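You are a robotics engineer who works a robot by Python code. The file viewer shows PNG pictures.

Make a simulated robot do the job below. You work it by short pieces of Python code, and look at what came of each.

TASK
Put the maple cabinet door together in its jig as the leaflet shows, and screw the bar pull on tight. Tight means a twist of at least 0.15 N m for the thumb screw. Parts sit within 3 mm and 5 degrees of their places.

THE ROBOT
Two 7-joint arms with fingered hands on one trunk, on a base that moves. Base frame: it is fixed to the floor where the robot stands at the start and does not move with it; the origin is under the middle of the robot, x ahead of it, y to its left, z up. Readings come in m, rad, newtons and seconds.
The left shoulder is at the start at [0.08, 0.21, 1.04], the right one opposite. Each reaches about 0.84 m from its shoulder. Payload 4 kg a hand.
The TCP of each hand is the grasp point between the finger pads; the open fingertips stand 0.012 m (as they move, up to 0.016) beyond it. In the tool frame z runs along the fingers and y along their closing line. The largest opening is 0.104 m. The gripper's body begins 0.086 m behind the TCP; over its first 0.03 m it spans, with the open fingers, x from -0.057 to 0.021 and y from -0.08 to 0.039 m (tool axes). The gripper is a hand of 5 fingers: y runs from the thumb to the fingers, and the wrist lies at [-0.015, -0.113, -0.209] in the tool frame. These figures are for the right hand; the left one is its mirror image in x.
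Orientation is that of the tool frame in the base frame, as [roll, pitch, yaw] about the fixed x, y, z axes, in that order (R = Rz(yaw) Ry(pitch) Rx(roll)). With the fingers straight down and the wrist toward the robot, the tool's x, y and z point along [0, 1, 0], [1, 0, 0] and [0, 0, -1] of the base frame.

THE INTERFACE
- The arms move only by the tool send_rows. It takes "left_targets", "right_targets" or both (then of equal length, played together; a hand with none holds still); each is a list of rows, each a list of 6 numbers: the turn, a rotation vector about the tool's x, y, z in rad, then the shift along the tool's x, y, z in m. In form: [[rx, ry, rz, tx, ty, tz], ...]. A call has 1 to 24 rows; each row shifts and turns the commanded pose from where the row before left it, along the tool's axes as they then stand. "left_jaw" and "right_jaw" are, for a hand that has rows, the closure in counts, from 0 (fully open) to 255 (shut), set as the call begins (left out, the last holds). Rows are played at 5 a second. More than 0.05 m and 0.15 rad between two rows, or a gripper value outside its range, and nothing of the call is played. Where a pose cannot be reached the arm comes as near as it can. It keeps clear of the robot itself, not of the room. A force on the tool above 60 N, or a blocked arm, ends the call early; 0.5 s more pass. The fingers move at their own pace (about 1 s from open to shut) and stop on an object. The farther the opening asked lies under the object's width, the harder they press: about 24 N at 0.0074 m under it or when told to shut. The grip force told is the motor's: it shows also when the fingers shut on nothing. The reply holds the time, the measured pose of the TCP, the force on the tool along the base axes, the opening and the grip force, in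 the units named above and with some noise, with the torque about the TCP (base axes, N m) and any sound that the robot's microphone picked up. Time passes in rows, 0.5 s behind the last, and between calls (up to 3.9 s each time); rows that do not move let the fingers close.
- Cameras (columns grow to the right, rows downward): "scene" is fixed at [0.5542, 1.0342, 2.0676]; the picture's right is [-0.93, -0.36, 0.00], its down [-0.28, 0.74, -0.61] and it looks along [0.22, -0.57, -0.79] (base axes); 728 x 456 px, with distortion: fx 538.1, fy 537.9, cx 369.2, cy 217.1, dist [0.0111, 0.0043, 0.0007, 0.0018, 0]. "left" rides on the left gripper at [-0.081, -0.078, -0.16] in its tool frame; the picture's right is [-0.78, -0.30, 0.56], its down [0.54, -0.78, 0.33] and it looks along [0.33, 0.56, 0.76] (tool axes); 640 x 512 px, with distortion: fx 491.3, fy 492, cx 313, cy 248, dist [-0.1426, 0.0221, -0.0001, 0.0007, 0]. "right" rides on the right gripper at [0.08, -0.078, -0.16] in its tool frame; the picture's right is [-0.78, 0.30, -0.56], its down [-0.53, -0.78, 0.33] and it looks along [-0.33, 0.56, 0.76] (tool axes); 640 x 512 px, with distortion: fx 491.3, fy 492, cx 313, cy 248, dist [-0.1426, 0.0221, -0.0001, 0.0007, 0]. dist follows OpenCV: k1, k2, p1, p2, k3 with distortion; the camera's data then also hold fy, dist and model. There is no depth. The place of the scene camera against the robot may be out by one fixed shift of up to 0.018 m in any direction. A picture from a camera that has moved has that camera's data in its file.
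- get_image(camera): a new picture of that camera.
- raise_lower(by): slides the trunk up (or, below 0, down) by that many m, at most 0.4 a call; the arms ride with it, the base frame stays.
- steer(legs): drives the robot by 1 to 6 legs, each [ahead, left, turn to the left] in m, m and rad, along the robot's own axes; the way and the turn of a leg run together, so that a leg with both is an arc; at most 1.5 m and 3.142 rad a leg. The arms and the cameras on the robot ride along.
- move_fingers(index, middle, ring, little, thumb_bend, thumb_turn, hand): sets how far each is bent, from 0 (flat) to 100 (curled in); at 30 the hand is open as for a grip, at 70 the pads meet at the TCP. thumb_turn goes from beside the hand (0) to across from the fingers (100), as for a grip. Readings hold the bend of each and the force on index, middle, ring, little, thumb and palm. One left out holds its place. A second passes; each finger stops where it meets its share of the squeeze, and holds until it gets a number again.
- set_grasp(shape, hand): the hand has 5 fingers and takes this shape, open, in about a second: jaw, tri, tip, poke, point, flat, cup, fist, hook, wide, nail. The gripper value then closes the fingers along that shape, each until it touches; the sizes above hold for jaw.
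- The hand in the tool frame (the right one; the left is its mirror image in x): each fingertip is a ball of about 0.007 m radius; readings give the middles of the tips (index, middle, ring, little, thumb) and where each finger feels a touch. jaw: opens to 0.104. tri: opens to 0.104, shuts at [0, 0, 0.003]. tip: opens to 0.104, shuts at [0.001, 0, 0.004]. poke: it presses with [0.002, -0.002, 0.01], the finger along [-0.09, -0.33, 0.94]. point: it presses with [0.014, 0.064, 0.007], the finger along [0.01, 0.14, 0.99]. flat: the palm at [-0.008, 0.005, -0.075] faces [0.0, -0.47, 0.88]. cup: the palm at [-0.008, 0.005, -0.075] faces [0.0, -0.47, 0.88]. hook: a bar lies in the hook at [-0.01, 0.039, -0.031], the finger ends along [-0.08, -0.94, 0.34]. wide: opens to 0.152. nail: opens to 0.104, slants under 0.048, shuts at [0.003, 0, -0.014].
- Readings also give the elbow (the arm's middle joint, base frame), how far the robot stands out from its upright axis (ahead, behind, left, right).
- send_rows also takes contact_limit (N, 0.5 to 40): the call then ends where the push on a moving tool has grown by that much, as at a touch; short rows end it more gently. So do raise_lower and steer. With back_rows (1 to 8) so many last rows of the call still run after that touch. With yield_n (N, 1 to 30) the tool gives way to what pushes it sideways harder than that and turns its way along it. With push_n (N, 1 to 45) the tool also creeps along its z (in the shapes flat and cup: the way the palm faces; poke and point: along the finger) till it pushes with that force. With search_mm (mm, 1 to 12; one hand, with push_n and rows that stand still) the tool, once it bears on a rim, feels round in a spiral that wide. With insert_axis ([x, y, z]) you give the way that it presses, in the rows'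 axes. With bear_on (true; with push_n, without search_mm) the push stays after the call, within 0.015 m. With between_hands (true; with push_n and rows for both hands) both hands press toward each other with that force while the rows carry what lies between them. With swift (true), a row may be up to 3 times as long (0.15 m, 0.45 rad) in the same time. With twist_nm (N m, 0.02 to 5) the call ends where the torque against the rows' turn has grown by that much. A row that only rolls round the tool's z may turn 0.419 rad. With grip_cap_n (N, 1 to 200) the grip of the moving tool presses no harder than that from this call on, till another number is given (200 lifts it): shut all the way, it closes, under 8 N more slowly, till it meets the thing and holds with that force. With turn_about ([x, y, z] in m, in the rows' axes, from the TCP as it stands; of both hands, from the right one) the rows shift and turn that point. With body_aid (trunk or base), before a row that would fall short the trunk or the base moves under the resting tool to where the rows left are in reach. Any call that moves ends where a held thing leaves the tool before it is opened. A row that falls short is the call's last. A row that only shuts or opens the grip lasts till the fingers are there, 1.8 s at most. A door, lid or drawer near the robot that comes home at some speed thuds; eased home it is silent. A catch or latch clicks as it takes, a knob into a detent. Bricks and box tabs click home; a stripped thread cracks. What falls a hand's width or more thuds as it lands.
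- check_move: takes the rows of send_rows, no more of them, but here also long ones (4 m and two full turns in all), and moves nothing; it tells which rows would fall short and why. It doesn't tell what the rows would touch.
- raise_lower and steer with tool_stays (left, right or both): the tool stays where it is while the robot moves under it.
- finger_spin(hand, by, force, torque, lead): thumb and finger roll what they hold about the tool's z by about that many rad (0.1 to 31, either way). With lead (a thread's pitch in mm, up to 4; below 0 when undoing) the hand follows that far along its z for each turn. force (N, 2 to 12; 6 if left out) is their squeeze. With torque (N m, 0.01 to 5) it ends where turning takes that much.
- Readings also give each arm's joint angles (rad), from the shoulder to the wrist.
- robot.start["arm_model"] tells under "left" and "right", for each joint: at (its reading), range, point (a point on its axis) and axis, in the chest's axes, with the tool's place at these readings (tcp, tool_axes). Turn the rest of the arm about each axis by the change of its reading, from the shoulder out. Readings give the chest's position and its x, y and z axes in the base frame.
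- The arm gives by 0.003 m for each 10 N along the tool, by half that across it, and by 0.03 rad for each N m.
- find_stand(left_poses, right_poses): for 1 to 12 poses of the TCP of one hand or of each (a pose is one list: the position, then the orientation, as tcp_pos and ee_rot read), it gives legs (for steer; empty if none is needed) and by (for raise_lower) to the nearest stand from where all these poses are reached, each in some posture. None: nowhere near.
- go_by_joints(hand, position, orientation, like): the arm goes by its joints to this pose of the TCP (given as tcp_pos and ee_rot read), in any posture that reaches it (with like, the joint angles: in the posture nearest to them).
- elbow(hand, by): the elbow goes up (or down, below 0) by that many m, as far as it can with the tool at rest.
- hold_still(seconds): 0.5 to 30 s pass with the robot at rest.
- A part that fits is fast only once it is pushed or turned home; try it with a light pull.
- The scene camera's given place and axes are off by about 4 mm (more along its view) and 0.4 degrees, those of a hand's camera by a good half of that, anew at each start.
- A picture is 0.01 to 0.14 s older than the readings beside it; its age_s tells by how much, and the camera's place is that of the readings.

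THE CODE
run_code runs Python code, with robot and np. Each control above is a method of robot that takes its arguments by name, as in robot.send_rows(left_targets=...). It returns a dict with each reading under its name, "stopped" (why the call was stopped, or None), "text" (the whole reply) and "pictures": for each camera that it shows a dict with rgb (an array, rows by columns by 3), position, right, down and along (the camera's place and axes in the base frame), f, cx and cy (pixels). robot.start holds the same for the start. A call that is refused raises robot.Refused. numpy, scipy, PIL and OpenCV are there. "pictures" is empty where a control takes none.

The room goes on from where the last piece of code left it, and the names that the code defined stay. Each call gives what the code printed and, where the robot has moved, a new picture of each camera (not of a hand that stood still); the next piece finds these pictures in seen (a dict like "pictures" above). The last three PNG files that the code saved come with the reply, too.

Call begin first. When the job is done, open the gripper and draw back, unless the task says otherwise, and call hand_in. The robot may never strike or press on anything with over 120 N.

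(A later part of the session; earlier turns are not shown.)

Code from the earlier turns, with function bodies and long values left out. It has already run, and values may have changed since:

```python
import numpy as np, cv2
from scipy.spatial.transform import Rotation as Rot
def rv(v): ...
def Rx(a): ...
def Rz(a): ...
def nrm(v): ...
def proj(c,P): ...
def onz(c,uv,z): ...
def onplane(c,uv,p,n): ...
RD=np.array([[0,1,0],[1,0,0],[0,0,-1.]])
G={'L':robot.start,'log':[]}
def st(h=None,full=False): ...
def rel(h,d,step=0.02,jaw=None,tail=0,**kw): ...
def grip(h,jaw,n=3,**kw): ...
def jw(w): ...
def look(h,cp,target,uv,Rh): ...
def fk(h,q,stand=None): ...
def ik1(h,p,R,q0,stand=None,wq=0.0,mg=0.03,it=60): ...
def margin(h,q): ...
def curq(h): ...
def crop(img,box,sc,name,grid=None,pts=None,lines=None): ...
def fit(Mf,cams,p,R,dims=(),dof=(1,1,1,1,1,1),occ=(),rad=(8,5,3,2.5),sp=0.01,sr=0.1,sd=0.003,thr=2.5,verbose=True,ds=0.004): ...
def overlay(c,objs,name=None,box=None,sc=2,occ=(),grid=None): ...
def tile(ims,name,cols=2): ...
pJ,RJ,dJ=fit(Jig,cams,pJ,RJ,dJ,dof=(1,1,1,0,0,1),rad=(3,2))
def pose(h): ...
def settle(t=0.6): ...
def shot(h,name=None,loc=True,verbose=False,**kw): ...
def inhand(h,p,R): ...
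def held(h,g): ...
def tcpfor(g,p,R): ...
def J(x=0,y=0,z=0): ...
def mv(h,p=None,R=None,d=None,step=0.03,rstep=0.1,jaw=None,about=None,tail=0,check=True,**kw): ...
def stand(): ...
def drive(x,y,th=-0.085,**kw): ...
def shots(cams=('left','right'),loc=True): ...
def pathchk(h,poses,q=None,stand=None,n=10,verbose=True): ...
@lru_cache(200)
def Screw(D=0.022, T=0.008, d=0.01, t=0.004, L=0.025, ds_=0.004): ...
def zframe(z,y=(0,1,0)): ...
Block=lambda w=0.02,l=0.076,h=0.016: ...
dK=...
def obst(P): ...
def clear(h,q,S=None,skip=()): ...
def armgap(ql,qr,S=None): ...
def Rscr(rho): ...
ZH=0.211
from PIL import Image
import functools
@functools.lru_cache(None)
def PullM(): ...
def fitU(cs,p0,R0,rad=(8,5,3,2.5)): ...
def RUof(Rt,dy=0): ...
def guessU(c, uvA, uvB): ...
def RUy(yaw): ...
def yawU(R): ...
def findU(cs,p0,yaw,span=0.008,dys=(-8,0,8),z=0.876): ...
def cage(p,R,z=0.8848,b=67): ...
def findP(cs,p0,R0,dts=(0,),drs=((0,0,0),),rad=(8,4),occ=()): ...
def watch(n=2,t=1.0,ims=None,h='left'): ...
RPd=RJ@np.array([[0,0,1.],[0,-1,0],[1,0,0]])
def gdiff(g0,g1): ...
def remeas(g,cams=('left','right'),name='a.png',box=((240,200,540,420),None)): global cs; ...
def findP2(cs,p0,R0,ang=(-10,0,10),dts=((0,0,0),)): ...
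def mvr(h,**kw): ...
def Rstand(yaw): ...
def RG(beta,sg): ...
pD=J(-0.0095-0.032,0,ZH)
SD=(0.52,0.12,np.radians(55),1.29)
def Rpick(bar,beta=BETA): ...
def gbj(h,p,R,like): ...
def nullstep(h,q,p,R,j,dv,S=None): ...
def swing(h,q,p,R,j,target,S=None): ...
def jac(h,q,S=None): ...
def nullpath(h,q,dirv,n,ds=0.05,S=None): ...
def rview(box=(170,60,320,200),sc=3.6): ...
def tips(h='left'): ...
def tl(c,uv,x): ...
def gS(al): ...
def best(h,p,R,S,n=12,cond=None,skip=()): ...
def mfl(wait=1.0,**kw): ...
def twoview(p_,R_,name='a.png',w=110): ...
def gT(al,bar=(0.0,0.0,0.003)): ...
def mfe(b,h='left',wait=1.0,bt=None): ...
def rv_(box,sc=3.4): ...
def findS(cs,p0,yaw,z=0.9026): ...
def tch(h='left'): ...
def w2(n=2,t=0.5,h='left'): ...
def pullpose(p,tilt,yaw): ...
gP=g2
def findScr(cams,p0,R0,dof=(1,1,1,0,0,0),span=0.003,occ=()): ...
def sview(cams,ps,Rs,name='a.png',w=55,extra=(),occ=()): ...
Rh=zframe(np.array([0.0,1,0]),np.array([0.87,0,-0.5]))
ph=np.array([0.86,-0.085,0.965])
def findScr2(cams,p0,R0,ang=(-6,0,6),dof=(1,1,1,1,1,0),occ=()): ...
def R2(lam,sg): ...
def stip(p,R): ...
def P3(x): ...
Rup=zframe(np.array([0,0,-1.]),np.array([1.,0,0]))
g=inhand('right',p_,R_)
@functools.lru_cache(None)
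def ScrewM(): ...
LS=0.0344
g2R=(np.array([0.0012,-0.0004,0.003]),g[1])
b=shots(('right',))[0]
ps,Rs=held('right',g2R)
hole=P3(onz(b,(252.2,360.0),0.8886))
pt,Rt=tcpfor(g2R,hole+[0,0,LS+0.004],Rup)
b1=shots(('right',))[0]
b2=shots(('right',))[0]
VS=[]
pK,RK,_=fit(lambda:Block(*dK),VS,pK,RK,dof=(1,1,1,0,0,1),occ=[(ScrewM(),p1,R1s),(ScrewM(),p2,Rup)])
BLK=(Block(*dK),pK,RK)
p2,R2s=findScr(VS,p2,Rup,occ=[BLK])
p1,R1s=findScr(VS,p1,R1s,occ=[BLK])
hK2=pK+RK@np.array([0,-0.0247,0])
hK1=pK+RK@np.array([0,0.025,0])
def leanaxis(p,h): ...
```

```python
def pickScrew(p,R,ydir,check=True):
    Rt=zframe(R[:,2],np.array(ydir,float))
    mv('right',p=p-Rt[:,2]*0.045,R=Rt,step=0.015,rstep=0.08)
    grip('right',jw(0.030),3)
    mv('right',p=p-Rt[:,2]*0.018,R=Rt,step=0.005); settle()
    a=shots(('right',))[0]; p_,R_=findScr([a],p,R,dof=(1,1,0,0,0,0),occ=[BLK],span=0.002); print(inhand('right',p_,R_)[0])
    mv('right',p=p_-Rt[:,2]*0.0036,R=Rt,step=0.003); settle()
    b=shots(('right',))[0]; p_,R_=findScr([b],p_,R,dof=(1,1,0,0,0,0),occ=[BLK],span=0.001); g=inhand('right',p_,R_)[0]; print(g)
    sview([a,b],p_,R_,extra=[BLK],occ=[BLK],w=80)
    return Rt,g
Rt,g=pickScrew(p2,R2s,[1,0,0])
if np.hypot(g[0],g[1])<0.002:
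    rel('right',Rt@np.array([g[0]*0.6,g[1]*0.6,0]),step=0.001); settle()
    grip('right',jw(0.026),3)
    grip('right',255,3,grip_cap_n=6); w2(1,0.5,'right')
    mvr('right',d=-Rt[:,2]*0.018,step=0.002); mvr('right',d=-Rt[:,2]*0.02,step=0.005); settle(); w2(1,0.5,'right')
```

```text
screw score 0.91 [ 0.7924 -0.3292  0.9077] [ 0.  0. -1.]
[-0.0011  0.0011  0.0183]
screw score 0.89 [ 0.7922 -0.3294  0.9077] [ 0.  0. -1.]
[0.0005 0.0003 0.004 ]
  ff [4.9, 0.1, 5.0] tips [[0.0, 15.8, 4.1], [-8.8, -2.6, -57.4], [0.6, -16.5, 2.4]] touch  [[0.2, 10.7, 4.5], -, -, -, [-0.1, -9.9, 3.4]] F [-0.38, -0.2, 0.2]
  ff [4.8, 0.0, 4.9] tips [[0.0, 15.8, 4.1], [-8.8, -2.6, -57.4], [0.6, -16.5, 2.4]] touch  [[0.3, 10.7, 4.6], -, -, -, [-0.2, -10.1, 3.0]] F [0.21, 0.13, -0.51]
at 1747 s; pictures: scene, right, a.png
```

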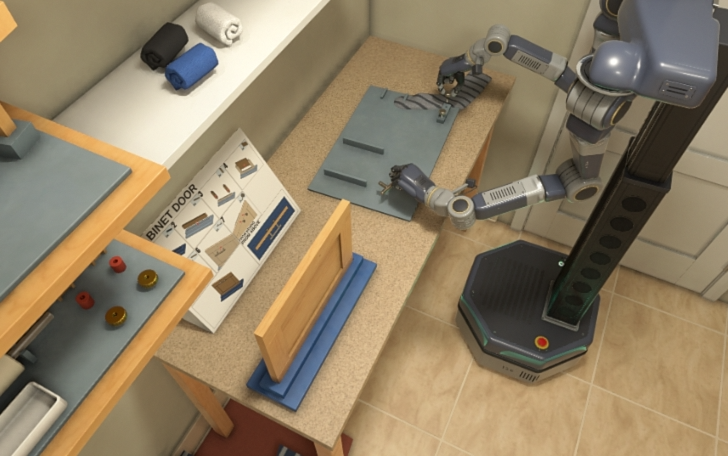

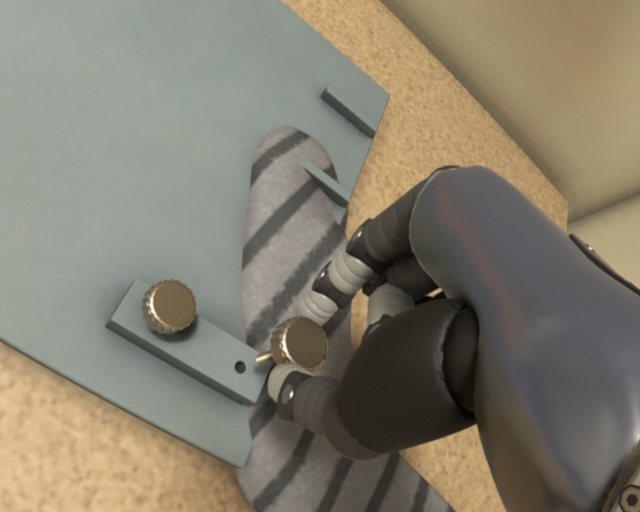

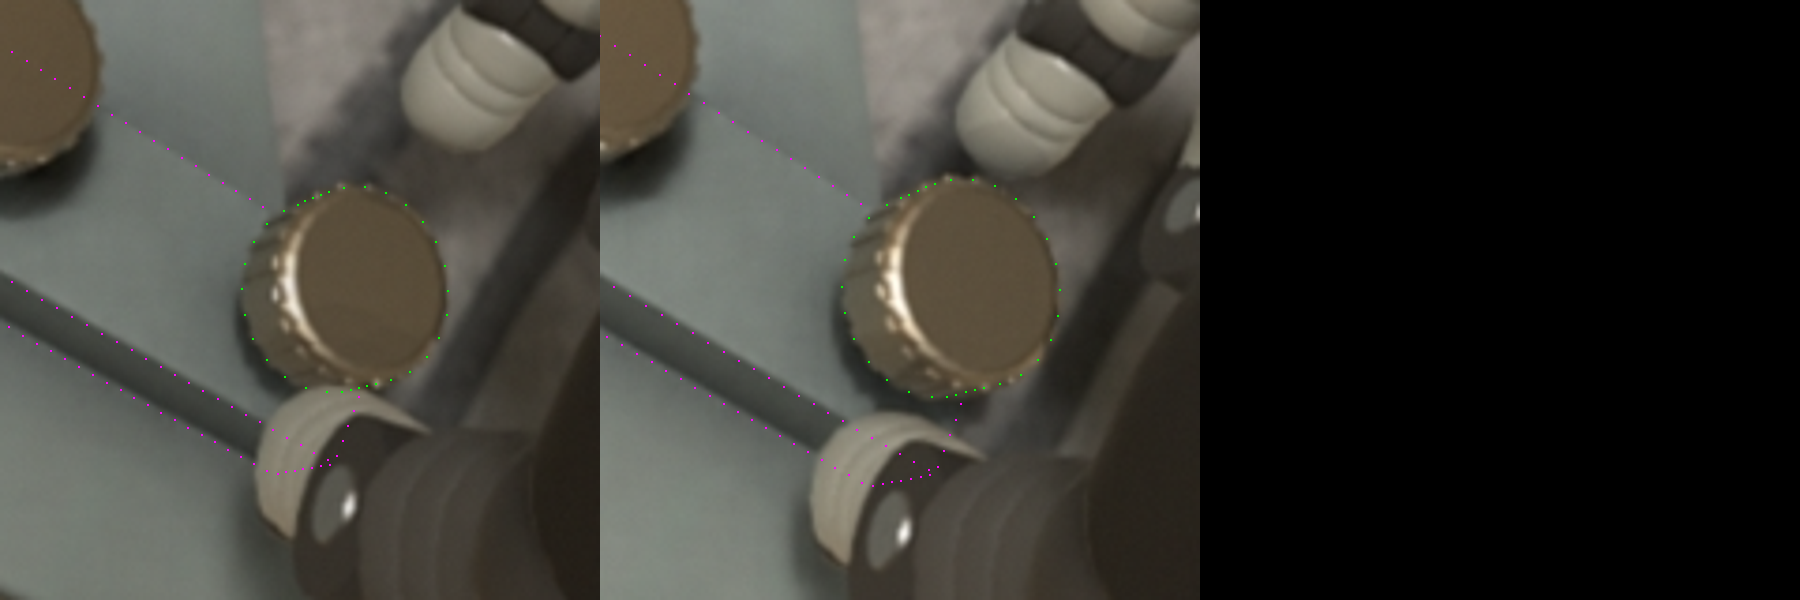

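```python
gR=(np.array([0.0003,0,0.004]),np.eye(3))
mvr('right',p=[0.83,-0.22,0.97],R=zframe(np.array([0,0.5,-0.87]),np.array([1,0,0.])),step=0.012,rstep=0.05)
mvr('right',p=ph,R=Rh,step=0.01,rstep=0.05); settle(); w2(1,1.0,'right'); w2(1,0.5)
cs=shots()
p_,R_=findScr2(cs,*held('right',gR)); gR=inhand('right',p_,R_); print(gR[0],gR[1][:,2],'tip',inhand('right',stip(p_,R_),R_)[0])
sview(cs,p_,R_,w=60)
sc=shot('scene')
from PIL import ImageDraw
im=Image.fromarray(sc['rgb']).resize((1456,912),Image.LANCZOS); d=ImageDraw.Draw(im)
for (cx,cy,col) in ((0.3249,-0.1394,'lime'),(0.52,0.12,'red')):
    for z in (0.02,0.25):
        P=np.array([[cx+0.29*np.cos(a),cy+0.29*np.sin(a),z] for a in np.linspace(0,2*np.pi,73)])
        for u,v in np.array(proj(sc,P)): d.ellipse([u*2-1.5,v*2-1.5,u*2+1.5,v*2+1.5],fill=col)
im.crop((400,250,1300,912)).resize((1350,993)).save('b.png')
```

```text
ff [5.1, 0.0, 4.9] tips [[0.0, 15.8, 4.1], [-8.9, -2.9, -59.6], [0.6, -16.5, 2.4]] touch  [[0.0, 10.7, 4.0], -, -, -, [-0.5, -10.0, 3.4]] F [0.33, 0.1, 0.04]
  ff [2.7, 3.3, 6.6] tips [[-9.4, 10.5, 3.9], [8.9, 10.2, 4.3], [0.7, -11.9, 3.3]] touch  [[-8.0, 4.5, 5.5], [9.1, 5.1, 3.6], -, -, [0.7, -6.0, 4.2]] F [0.17, -0.03, -1.22]
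screw score 0.93 [ 0.8604 -0.0807  0.9679] [-0.03   0.999 -0.03 ]
[0.0002 0.0005 0.0035] [-0.0374 -0.0093  0.9993] tip [-0.0011  0.0001  0.0379]
at 1757 s; pictures: scene, right, a.png, b.png
```

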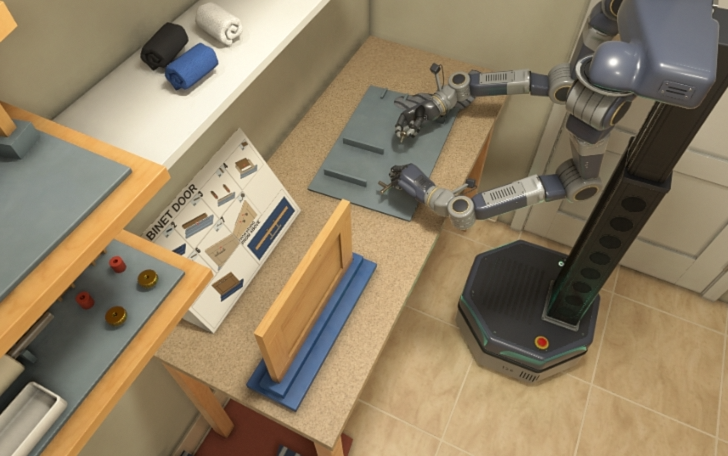

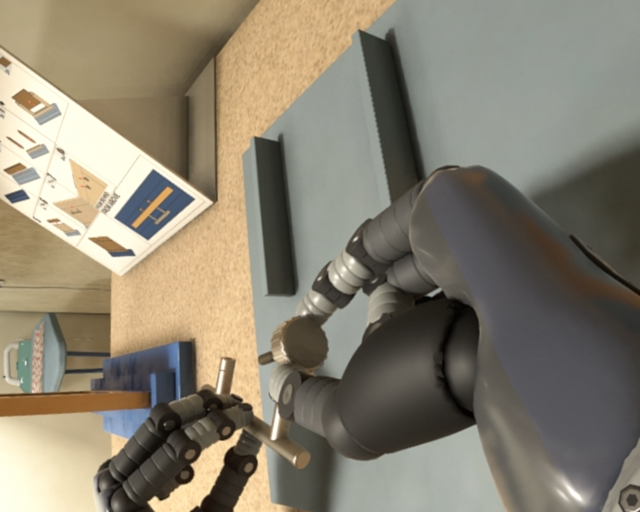

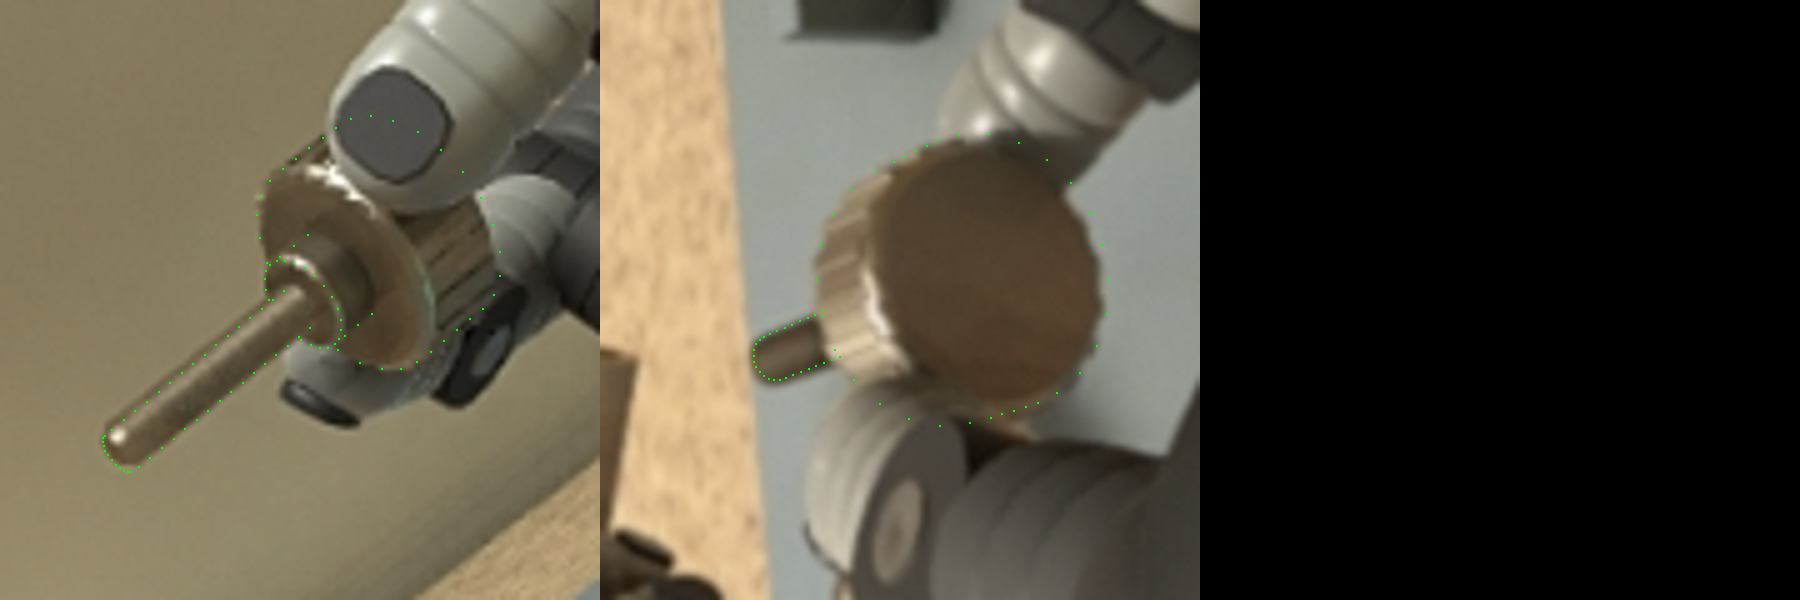

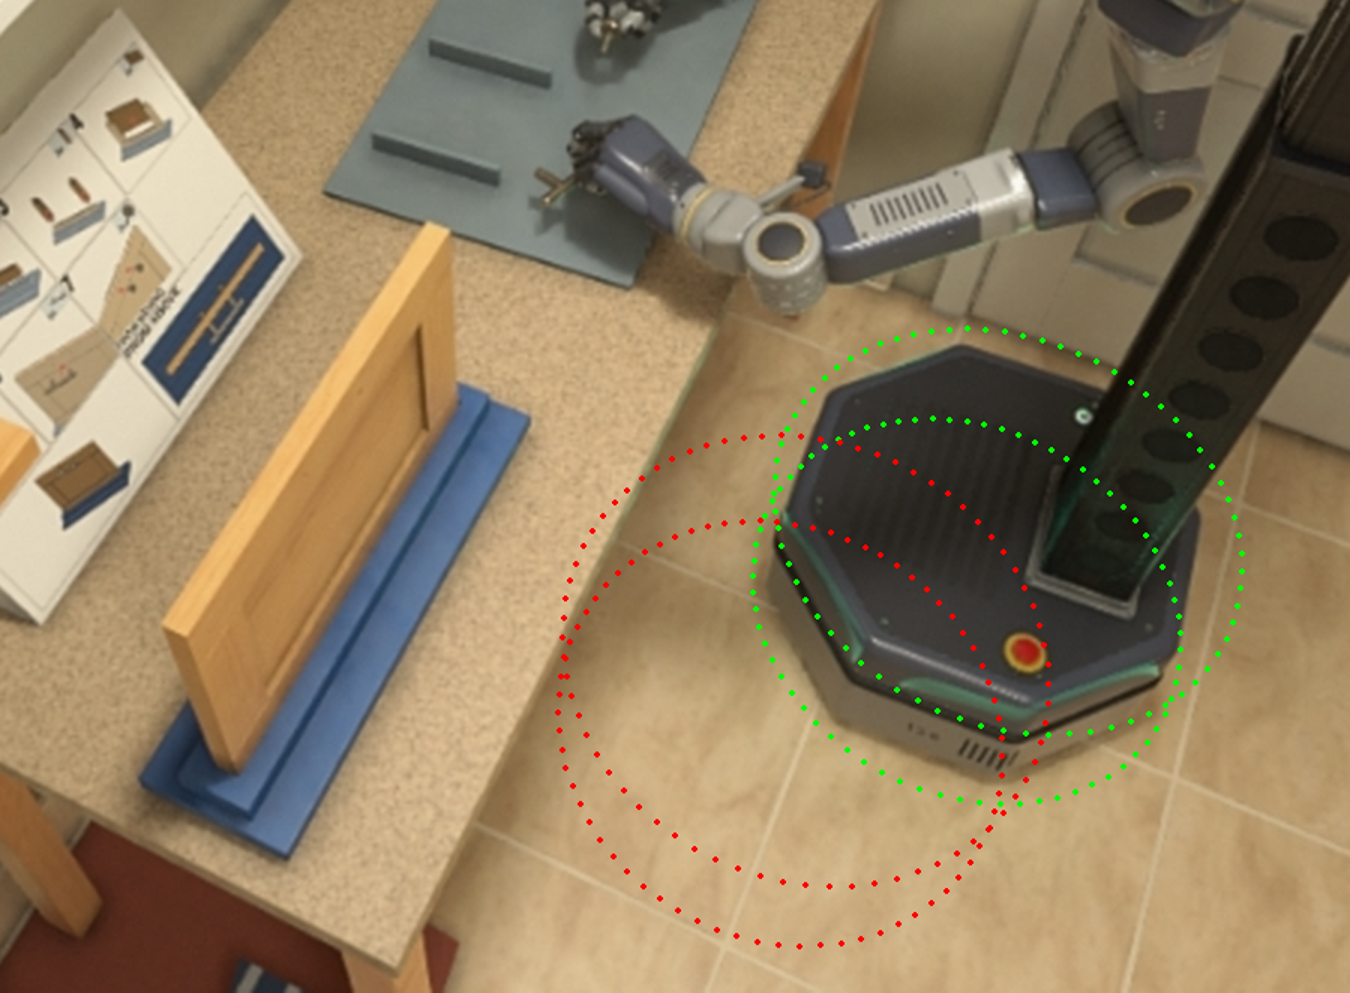

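```python
import inspect
st(full=False)
print(G['L'].keys())
print('gP',gP); print('gR',gR); print('SD',SD); print('pD',pD); print('RPd',RPd.round(3)); print('Rscr30',Rscr(30).round(3)); print('RJ',RJ.round(4),pJ)
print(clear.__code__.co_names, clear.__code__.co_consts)
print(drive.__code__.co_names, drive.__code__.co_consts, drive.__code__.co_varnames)
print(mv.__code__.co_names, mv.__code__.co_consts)
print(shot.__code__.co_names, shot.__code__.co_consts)
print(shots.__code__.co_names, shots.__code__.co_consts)
from PIL import Image
for cam in ['scene','left','right']:
    c=robot.get_image(camera=cam)['pictures'][cam]
    Image.fromarray(c['rgb']).save(cam+'.png')
```

```text
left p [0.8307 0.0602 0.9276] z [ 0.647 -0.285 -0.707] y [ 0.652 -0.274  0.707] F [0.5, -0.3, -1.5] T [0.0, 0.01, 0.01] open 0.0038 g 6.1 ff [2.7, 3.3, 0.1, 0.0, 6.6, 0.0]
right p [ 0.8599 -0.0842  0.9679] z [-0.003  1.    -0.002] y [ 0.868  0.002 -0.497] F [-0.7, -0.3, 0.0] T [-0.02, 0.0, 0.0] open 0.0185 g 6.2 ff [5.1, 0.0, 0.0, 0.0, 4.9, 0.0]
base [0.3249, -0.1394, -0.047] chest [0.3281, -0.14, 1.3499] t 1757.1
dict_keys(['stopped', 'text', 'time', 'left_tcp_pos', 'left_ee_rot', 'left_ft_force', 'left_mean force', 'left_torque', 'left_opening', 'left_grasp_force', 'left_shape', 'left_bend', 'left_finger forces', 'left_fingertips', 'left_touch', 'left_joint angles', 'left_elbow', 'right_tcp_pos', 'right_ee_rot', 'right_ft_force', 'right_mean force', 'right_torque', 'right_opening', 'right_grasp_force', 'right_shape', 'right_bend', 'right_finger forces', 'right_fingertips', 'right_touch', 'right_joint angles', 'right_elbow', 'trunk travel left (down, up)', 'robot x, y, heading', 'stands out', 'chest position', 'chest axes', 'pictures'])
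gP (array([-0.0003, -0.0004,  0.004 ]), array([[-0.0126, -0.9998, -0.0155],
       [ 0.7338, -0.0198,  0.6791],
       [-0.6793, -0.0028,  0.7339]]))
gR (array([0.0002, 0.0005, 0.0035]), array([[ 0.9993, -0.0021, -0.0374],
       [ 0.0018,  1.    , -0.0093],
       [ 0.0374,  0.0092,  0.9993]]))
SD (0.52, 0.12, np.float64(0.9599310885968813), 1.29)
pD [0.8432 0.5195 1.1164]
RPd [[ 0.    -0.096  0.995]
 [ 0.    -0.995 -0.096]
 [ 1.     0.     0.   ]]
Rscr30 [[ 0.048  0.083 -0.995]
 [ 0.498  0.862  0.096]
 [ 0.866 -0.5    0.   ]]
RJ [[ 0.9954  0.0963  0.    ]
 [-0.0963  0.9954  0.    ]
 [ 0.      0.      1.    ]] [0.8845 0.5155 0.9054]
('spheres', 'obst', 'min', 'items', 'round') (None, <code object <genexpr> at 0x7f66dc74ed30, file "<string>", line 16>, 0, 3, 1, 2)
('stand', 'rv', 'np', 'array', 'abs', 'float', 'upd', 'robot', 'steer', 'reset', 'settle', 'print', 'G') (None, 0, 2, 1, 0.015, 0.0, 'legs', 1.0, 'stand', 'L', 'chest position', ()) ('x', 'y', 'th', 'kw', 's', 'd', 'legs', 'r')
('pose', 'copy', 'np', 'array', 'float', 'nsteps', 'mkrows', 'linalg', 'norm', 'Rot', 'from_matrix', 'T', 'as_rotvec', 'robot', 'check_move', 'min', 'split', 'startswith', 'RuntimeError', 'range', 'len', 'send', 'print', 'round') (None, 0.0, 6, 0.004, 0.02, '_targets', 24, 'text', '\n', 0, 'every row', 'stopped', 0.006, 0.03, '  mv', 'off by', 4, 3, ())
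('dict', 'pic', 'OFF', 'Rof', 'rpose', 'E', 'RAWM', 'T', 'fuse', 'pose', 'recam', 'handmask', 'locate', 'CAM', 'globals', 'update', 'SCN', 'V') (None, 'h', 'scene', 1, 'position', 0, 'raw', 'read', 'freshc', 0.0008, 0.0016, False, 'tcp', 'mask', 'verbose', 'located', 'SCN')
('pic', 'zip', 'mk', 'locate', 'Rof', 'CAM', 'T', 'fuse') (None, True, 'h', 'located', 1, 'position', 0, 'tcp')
at 1757 s; pictures: scene.png, left.png, right.png
```

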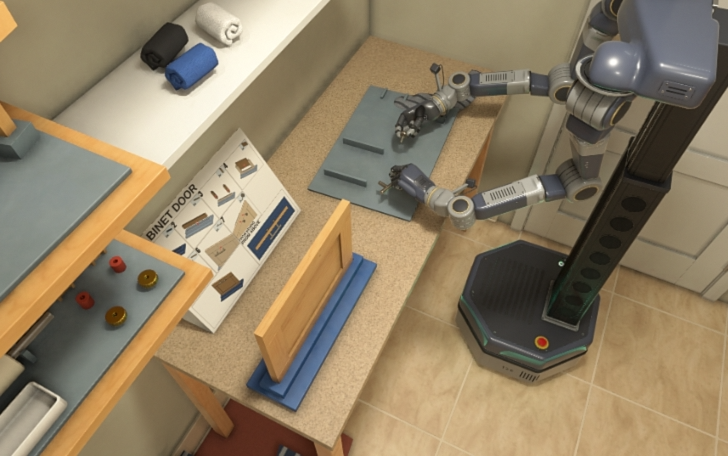

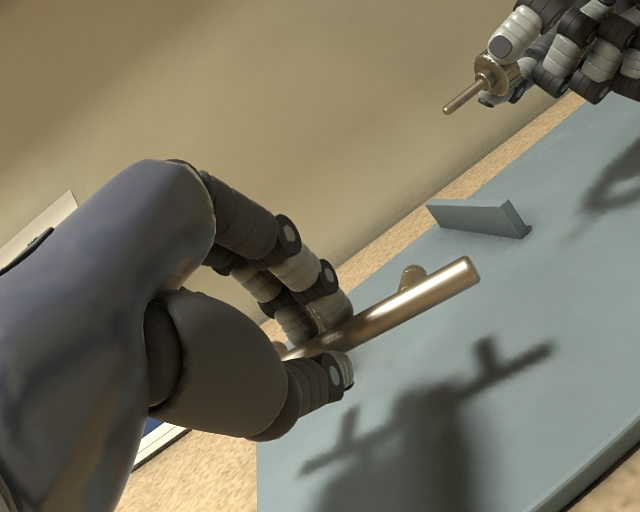

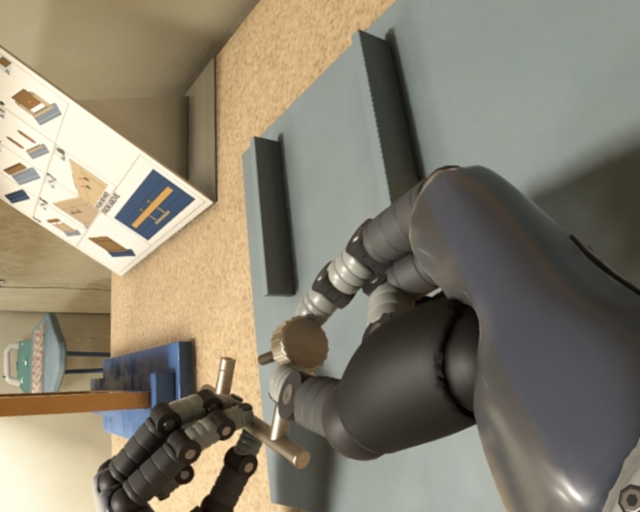

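```python
S0=stand(); print(S0)
pL0,RL0=pose('left'); pR0,RR0=pose('right')
pLD,RLD=tcpfor(gP,pD,RPd); print(pLD,RLD.round(3))
def slerp(R0,R1,t): return R0@rv(Rot.from_matrix(R0.T@R1).as_rotvec()*t)
def simplan(stages,S=None,ql=None,qr=None,n=8):
    S=np.array(stand() if S is None else S,float); ql=curq('left') if ql is None else ql; qr=curq('right') if qr is None else qr
    P={'left':fk('left',ql,tuple(S))[:2],'right':fk('right',qr,tuple(S))[:2]}; Q={'left':ql,'right':qr}
    for stg in stages:
        S1=np.array(stg.get('S',S),float); P1={h:stg.get(h,P[h]) for h in P}
        w={h:[0,9,(9,)] for h in P}; gap=9
        for t in np.linspace(0,1,n+1)[1:]:
            St=tuple(S+(S1-S)*t)
            for h in P:
                p=np.array(P[h][0])+(np.array(P1[h][0])-P[h][0])*t; R=slerp(P[h][1],P1[h][1],t)
                Q[h],e=ik1(h,p,R,Q[h],St,wq=0.1); w[h][0]=max(w[h][0],e); w[h][1]=min(w[h][1],margin(h,Q[h]))
                c=clear(h,Q[h],St)
                if c[0]<w[h][2][0]: w[h][2]=c
            g=armgap(Q['left'],Q['right'],St); gap=min(gap,g if np.isscalar(g) else g[0])
        print(list(stg.keys()),'gap %.3f'%gap)
        for h in P: print('    ',h,'err %.4f mg %.2f'%tuple(w[h][:2]),w[h][2],Q[h].round(2))
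        S=S1; P={h:(np.array(P1[h][0],float),P1[h][1]) for h in P}
    return Q
print(clear('left',curq('left')),armgap(curq('left'),curq('right')))
rad=np.radians
plan=[{'right':((0.95,-0.08,1.04),Rz(5)@RR0)},{'left':((0.80,0.16,0.98),Rz(10)@RL0)},
{'S':(0.39,-0.05,rad(17),1.35)},
{'left':((0.775,0.26,1.05),Rz(15)@RL0),'right':((0.97,0.08,1.10),Rz(35)@RR0)},
{'S':(0.455,0.035,rad(36),1.35)},
{'left':((0.78,0.45,1.11),RLD),'right':((0.98,0.2,1.13),Rz(55)@RR0)},
{'S':(0.52,0.12,rad(55),1.35)},
{'S':SD},
{'left':(pLD-RJ[:,0]*0.05,RLD),'right':(J(0.08,-0.2,ZH),Rscr(30))},
{'right':(J(0.08,-0.038,ZH),Rscr(30))}]
Q=simplan(plan)
```

```text
[ 0.3249 -0.1394 -0.047 ]
[0.8406 0.52   1.1194] [[ 0.081  0.678  0.731]
 [ 0.997 -0.046 -0.068]
 [-0.013  0.734 -0.679]]
(0.053, 'table', 15) 0.15335946903922762
Traceback (most recent call last):
  File "code280", line 34, in <module>
    Q=simplan(plan)
  File "code280", line 7, in simplan
    P={'left':fk('left',ql,tuple(S))[:2],'right':fk('right',qr,tuple(S))[:2]}; Q={'left':ql,'right':qr}
              ~~^^^^^^^^^^^^^^^^^^^^
ValueError: not enough values to unpack (expected 4, got 3)
at 1757 s; pictures: none, as the robot has not moved
```

```python
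def stand4(): return tuple(stand())+(G['L']['chest position'][2],)
Q=simplan(plan,S=stand4())
```

```text
['right'] gap 0.155
     left err 0.0000 mg 0.90 (0.054, 'table', 15) [ 0.94 -0.16 -0.38  1.45  1.55 -0.91 -1.8 ]
     right err 0.0000 mg 0.71 (0.045, 'table', 14) [-0.09  0.69 -0.17  0.74  1.4  -0.91  0.49]
['left'] gap 0.201
     left err 0.0000 mg 0.92 (0.06, 'table', 15) [ 0.93 -0.16 -0.1   1.63  1.45 -1.01 -1.59]
     right err 0.0000 mg 0.71 (0.106, 'table', 14) [-0.1   0.69 -0.16  0.74  1.4  -0.91  0.48]
['S'] gap 0.250
     left err 0.0000 mg 0.78 (0.103, 'table', 15) [ 0.67 -0.37 -0.44  1.74  1.38 -0.75 -1.65]
     right err 0.0000 mg 0.70 (0.106, 'table', 14) [ 0.5   0.22 -0.    1.39  1.24 -1.31  0.55]
['left', 'right'] gap 0.250
     left err 0.0000 mg 0.63 (0.08, 'door', 13) [ 0.72 -0.26 -0.22  1.93  1.27 -0.99 -1.34]
     right err 0.0000 mg 0.62 (0.114, 'table', 14) [ 0.26  0.74 -0.26  0.87  1.43 -1.38  0.52]
['S'] gap 0.250
     left err 0.0000 mg 0.55 (0.08, 'door', 13) [ 0.48 -0.47 -0.49  2.01  1.14 -0.83 -1.4 ]
     right err 0.0000 mg 0.35 (0.133, 'table', 5) [ 1.26  0.39 -0.63  1.45  1.5  -1.66  0.61]
['left', 'right'] gap 0.250
     left err 0.0000 mg 0.55 (0.064, 'door', 13) [ 0.63  0.09 -0.3   1.82  1.3  -1.11 -1.12]
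     right err 0.0000 mg 0.37 (0.064, 'wall', 20) [ 0.87  0.77 -0.82  1.1   1.79 -1.51  0.55]
['S'] gap 0.250
     left err 0.0000 mg 0.61 (0.076, 'door', 13) [ 0.42 -0.06 -0.5   1.96  1.21 -1.05 -1.11]
     right err 0.0001 mg 0.03 (0.064, 'wall', 20) [ 1.71  0.43 -0.75  1.55  1.65 -1.98  0.61]
['S'] gap 0.250
     left err 0.0000 mg 0.49 (0.076, 'door', 13) [ 0.4   0.07 -0.52  2.08  1.12 -1.08 -0.83]
     right err 0.0001 mg 0.03 (0.064, 'wall', 20) [ 1.65  0.52 -0.67  1.64  1.77 -1.97  0.82]
['left', 'right'] gap 0.250
     left err 0.0000 mg 0.51 (0.074, 'door', 13) [ 0.43  0.32 -0.48  1.86  1.27 -1.1  -0.84]
     right err 0.0000 mg 0.05 (0.016, 'leaf', 20) [ 1.31  0.89 -1.15  1.35  2.09 -1.73  0.57]
['right'] gap 0.189
     left err 0.0000 mg 0.71 (0.074, 'door', 13) [ 0.44  0.32 -0.49  1.86  1.27 -1.1  -0.84]
     right err 0.0000 mg 0.31 (0.015, 'leaf', 12) [ 0.73  1.02 -0.92  0.89  2.01 -1.59  0.5 ]
at 1757 s; pictures: none, as the robot has not moved
```

```python
plan=[{'right':((0.95,-0.08,1.04),Rz(5)@RR0)},{'left':((0.80,0.16,0.98),Rz(10)@RL0)},
{'S':(0.39,-0.05,rad(17),1.35)},
{'left':((0.775,0.26,1.05),Rz(15)@RL0),'right':((0.98,0.10,1.10),Rz(25)@RR0)},
{'S':(0.455,0.035,rad(36),1.35)},
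{'left':((0.78,0.45,1.11),RLD),'right':((0.97,0.30,1.12),Rz(42)@RR0)},
{'S':(0.52,0.12,rad(55),1.35)},
{'S':SD},
{'left':(pLD-RJ[:,0]*0.05,RLD),'right':(J(0.075,-0.08,ZH),Rz(-25)@Rscr(30))},
{'right':(J(0.055,-0.038,ZH),Rscr(30))},{'right':(J(0.022,-0.038,ZH),Rscr(30))}]
Q=simplan(plan,S=stand4())
```

```text
['right'] gap 0.155
     left err 0.0000 mg 0.90 (0.054, 'table', 15) [ 0.94 -0.16 -0.38  1.45  1.55 -0.91 -1.8 ]
     right err 0.0000 mg 0.71 (0.045, 'table', 14) [-0.09  0.69 -0.17  0.74  1.4  -0.91  0.49]
['left'] gap 0.201
     left err 0.0000 mg 0.92 (0.06, 'table', 15) [ 0.93 -0.16 -0.1   1.63  1.45 -1.01 -1.59]
     right err 0.0000 mg 0.71 (0.106, 'table', 14) [-0.1   0.69 -0.16  0.74  1.4  -0.91  0.48]
['S'] gap 0.250
     left err 0.0000 mg 0.78 (0.103, 'table', 15) [ 0.67 -0.37 -0.44  1.74  1.38 -0.75 -1.65]
     right err 0.0000 mg 0.70 (0.106, 'table', 14) [ 0.5   0.22 -0.    1.39  1.24 -1.31  0.55]
['left', 'right'] gap 0.250
     left err 0.0000 mg 0.63 (0.08, 'door', 13) [ 0.72 -0.26 -0.22  1.93  1.27 -0.99 -1.34]
     right err 0.0000 mg 0.71 (0.114, 'table', 14) [ 0.19  0.63 -0.19  1.03  1.32 -1.21  0.65]
['S'] gap 0.233
     left err 0.0000 mg 0.55 (0.08, 'door', 13) [ 0.48 -0.47 -0.49  2.01  1.14 -0.83 -1.4 ]
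     right err 0.0000 mg 0.41 (0.12, 'table', 5) [ 0.96  0.23 -0.24  1.58  1.32 -1.59  0.67]
['left', 'right'] gap 0.250
     left err 0.0000 mg 0.55 (0.064, 'door', 13) [ 0.63  0.09 -0.3   1.82  1.3  -1.11 -1.12]
     right err 0.0000 mg 0.46 (0.114, 'door', 13) [ 0.53  0.57 -0.47  1.25  1.43 -1.26  0.74]
['S'] gap 0.250
     left err 0.0000 mg 0.61 (0.076, 'door', 13) [ 0.42 -0.06 -0.5   1.96  1.21 -1.05 -1.11]
     right err 0.0000 mg 0.26 (0.114, 'door', 13) [ 1.17  0.13 -0.27  1.77  1.34 -1.75  0.71]
['S'] gap 0.250
     left err 0.0000 mg 0.49 (0.076, 'door', 13) [ 0.4   0.07 -0.52  2.08  1.12 -1.08 -0.83]
     right err 0.0000 mg 0.23 (0.06, 'table', 5) [ 1.15  0.23 -0.26  1.88  1.4  -1.77  0.93]
['left', 'right'] gap 0.203
     left err 0.0000 mg 0.51 (0.074, 'door', 13) [ 0.43  0.32 -0.48  1.86  1.27 -1.1  -0.84]
     right err 0.0000 mg 0.27 (0.062, 'table', 5) [ 1.    0.56 -0.71  1.54  1.56 -1.44  0.89]
['right'] gap 0.166
     left err 0.0000 mg 0.71 (0.074, 'door', 13) [ 0.44  0.32 -0.49  1.86  1.27 -1.1  -0.84]
     right err 0.0000 mg 0.41 (0.037, 'leaf', 12) [ 0.71  0.92 -0.8   1.01  1.88 -1.6   0.58]
['right'] gap 0.136
     left err 0.0000 mg 0.71 (0.074, 'door', 13) [ 0.44  0.32 -0.49  1.86  1.27 -1.1  -0.84]
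     right err 0.0000 mg 0.42 (0.026, 'door', 13) [ 0.73  0.86 -0.85  1.15  1.87 -1.53  0.65]
at 1757 s; pictures: none, as the robot has not moved
```

```python
mvr('right',p=(0.95,-0.08,1.04),R=Rz(5)@RR0,step=0.012,rstep=0.04)
mvr('left',p=(0.80,0.16,0.98),R=Rz(10)@RL0,step=0.010,rstep=0.03)
w2(1,0.5,'left'); w2(1,0.5,'right')
drive(0.39,-0.05,rad(17),tool_stays='both')
print(G['L']['stopped']); st(); w2(1,0.5,'left'); w2(1,0.5,'right'); print(curq('left').round(2),curq('right').round(2))
```

```text
ff [2.7, 2.6, 6.2] tips [[-9.4, 10.5, 3.9], [8.0, 11.1, 5.2], [0.7, -11.9, 3.3]] touch  [[-7.9, 4.9, 5.1], [9.0, 5.1, 4.6], -, -, [-0.3, -5.5, 4.1]] F [0.2, 0.18, -1.19]
  ff [5.2, 0.0, 4.9] tips [[0.0, 15.8, 4.1], [-8.9, -2.9, -59.6], [0.6, -16.5, 2.4]] touch  [[0.2, 10.5, 4.4], -, -, -, [0.0, -9.4, 3.0]] F [-0.19, 0.15, -0.43]
  >> heard: thud / stopped in leg 2: the held thing left the tool; the commanded pose is now the measured one
stand [ 0.3936 -0.0463  0.273 ] [0.3941, -0.0504, 1.3493]
None
left p [0.8004 0.1571 0.9805] z [ 0.682 -0.175 -0.71 ] y [ 0.691 -0.166  0.704] F [0.7, -0.5, 0.0] T [-0.02, -0.01, -0.03] open 0.0 g 6.3 ff [0.0, 0.0, 0.1, 0.0, 0.1, 0.1]
right p [ 0.948  -0.0851  1.0377] z [-0.074  0.997  0.006] y [ 0.863  0.067 -0.5  ] F [-1.0, 0.2, -0.7] T [-0.03, -0.03, -0.02] open 0.0184 g 5.6 ff [4.8, 0.1, 0.1, 0.1, 4.8, 0.1]
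base [0.3936, -0.0463, 0.273] chest [0.3941, -0.0504, 1.3493] t 1771.4
  ff [0.0, 0.1, 0.0] tips [[-8.5, 4.6, 4.7], [8.5, 3.3, 4.8], [-0.3, -2.9, 2.4]] touch - F [-0.07, 0.16, -0.13]
  ff [4.7, 0.0, 4.7] tips [[0.0, 15.8, 4.1], [-8.9, -2.9, -59.6], [0.6, -16.5, 2.4]] touch  [[-0.5, 11.0, 3.9], -, -, -, [0.2, -9.7, 3.5]] F [0.24, 0.08, -0.53]
[ 1.15 -0.52 -0.63  1.77  1.24 -1.01 -1.74] [ 0.45  0.2   0.04  1.4   1.24 -1.31  0.55]
at 1772 s; pictures: scene, right, left
```

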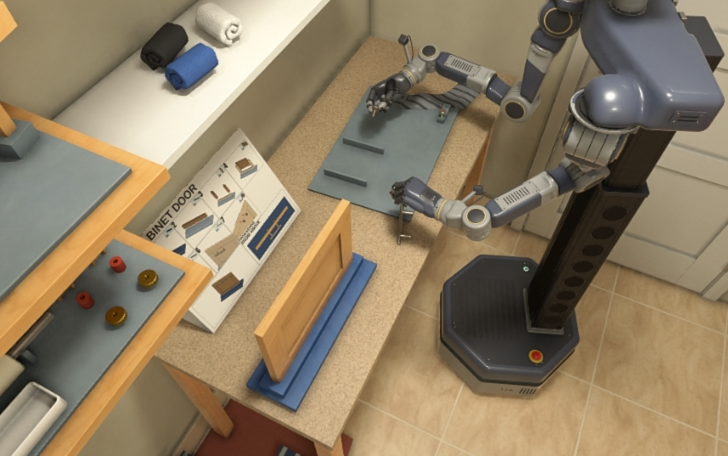

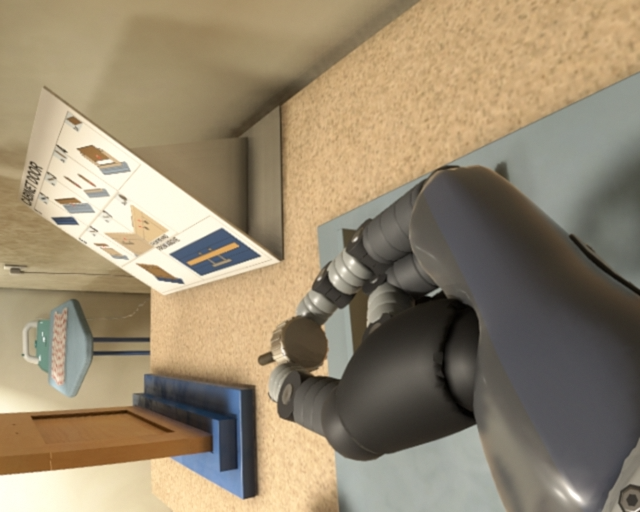

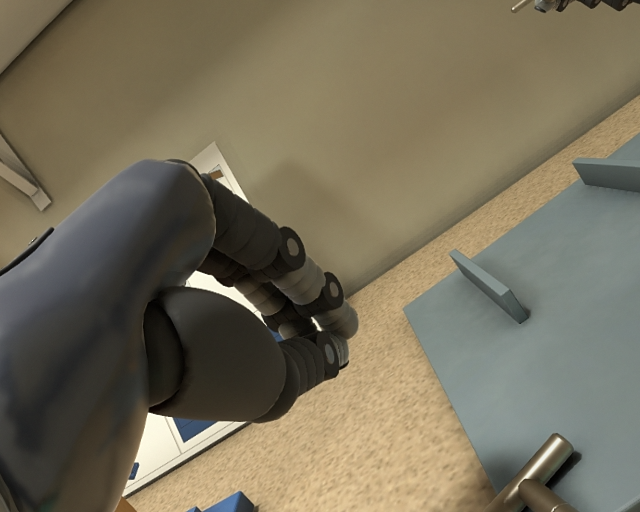

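```python
c=robot.get_image(camera='scene')['pictures']['scene']
crop(c['rgb'],(360,180,450,260),10,'a.png')
pl,Rl=pose('left')
print(tips('left'))
mvr('left',p=(0.78,0.20,1.0),R=Rz(-25)@Rx(0)@zframe(np.array([0.35,0,-0.94]),np.array([1,0,0.])),step=0.012,rstep=0.06); settle()
a=shot('left'); Image.fromarray(a['rgb']).save('b.png')
```

```text
[[ -8.5   4.6   4.7]
 [  8.5   3.3   4.8]
 [ 25.1  -4.7 -65.4]
 [ 37.8  -5.1 -69.8]
 [ -0.3  -2.9   2.4]]
at 1776 s; pictures: scene, left, a.png, b.png
```

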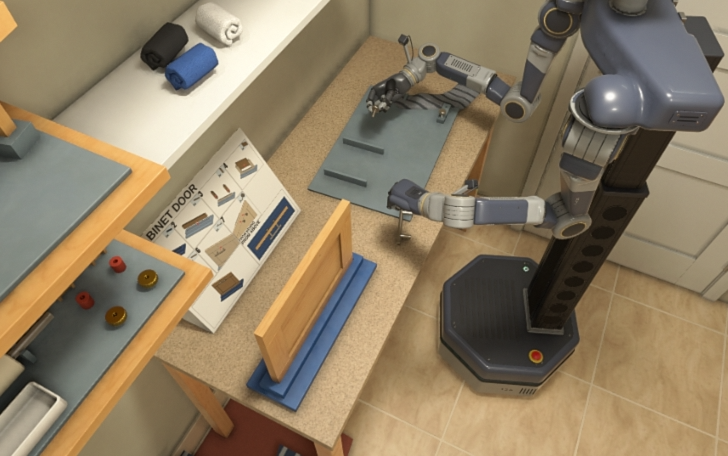

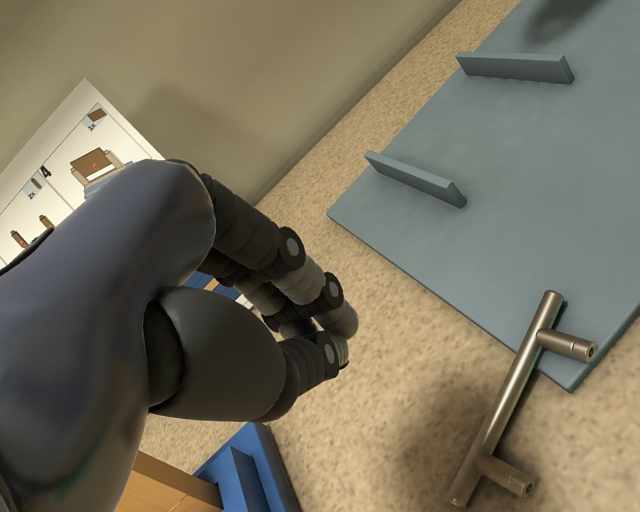

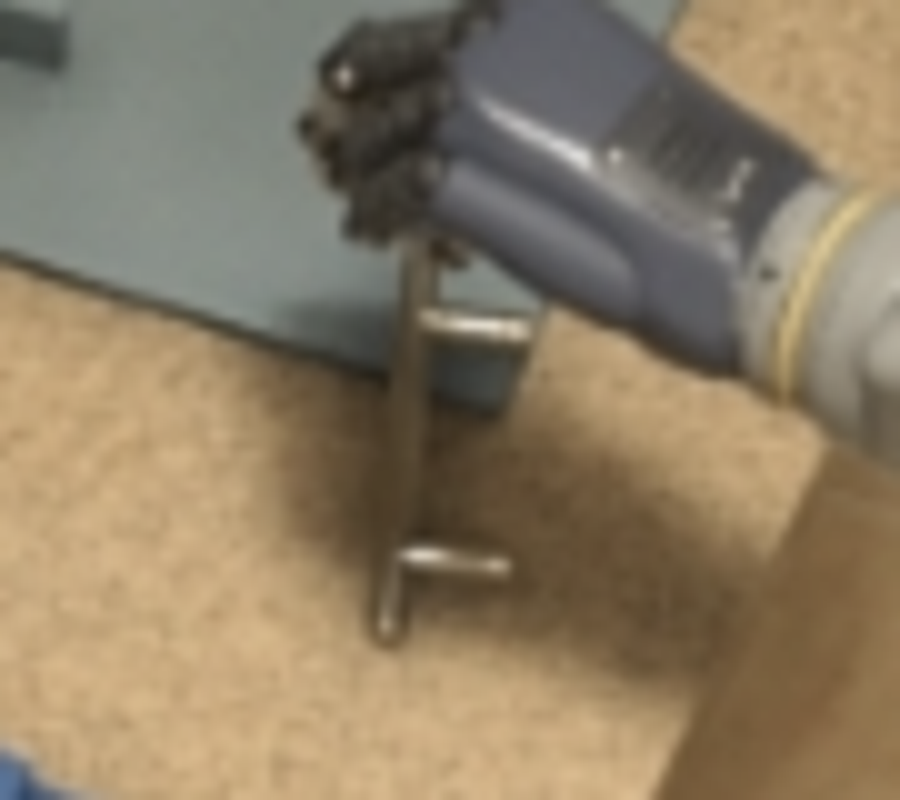

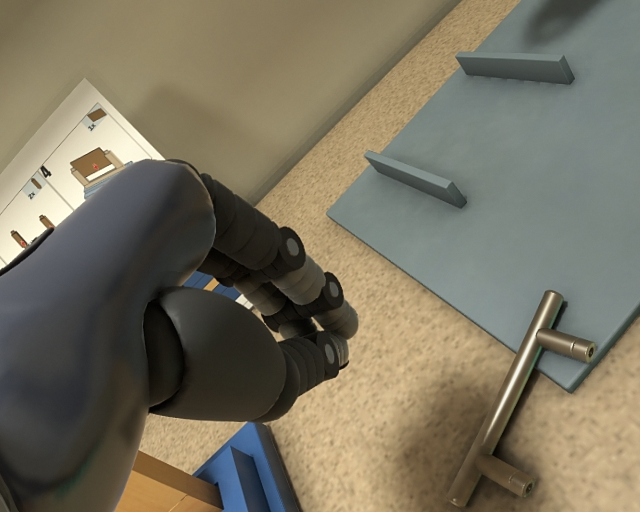

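```python
b=shot('right')
def ray(c,uv):
    P=onplane(c,uv,np.array(c['position'])+np.array(c['along'])*0.3,np.array(c['along'])); return nrm(P-np.array(c['position']))
d=ray(b,(150,230)); print(b['position'],d)
pl,Rl=pose('left'); print(pl,Rl.round(2))
P=np.array(b['position'])+d*0.30; print(P)
# left tool x along the ray
x=d; z=nrm(np.array([0.7,0,-0.7])-x*(np.array([0.7,0,-0.7])@x)); y=np.cross(z,x); Rv=np.c_[x,y,z]; print(Rv.round(2))
pv=P+Rv[:,2]*0.04; print(pv)
q,e,m=pathchk('left',[(pv,Rv)]); print(clear('left',q),armgap(q,curq('right')))
```

```text
Traceback (most recent call last):
  File "code285", line 3, in ray
    P=onplane(c,uv,np.array(c['position'])+np.array(c['along'])*0.3,np.array(c['along'])); return nrm(P-np.array(c['position']))
  File "code285", line 3, in ray
    P=onplane(c,uv,np.array(c['position'])+np.array(c['along'])*0.3,np.array(c['along'])); return nrm(P-np.array(c['position']))
  File "code285", line 3, in ray
    P=onplane(c,uv,np.array(c['position'])+np.array(c['along'])*0.3,np.array(c['along'])); return nrm(P-np.array(c['position']))
RecursionError: maximum recursion depth exceeded
at 1776 s; pictures: none, as the robot has not moved
```

```python
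import dis
users=[n for n,f in list(globals().items()) if hasattr(f,'__code__') and 'ray' in f.__code__.co_names]
print(users)
dis.dis(onplane)
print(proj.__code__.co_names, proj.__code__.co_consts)
print([k for k in b.keys()])
print({k:b[k] for k in b if k not in ('rgb','mask','raw')})
```

```text
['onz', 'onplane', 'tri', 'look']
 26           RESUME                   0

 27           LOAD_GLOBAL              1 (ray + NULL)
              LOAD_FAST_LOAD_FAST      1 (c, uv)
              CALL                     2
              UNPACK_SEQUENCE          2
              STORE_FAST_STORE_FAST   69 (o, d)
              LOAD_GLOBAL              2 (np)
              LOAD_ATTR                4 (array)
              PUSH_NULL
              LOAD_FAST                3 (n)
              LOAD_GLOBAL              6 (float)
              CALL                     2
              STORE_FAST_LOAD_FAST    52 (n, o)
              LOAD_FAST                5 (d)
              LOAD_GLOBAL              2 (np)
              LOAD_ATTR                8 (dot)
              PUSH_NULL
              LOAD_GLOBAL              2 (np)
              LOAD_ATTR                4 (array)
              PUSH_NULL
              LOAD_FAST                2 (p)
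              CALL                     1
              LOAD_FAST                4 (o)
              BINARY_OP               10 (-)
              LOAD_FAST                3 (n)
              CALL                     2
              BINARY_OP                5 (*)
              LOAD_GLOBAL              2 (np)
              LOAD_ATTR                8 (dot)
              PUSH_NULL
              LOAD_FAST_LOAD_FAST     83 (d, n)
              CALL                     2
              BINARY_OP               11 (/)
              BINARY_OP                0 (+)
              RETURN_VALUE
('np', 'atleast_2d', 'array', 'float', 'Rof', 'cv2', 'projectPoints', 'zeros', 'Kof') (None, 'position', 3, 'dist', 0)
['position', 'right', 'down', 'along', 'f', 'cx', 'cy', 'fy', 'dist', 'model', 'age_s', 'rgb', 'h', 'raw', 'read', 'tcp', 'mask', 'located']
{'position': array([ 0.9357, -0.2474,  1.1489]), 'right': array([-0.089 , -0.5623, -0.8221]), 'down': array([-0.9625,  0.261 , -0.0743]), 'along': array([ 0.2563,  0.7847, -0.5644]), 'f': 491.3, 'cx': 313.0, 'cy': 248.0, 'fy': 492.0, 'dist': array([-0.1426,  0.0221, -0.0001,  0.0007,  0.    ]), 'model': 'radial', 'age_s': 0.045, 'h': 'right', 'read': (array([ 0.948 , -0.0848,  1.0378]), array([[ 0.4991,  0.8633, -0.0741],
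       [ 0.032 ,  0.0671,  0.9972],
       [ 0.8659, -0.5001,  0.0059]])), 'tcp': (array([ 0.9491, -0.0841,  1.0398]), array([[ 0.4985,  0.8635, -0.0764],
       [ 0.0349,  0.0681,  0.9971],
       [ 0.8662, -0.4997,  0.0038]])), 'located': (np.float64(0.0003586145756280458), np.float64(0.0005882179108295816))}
at 1776 s; pictures: none, as the robot has not moved
```

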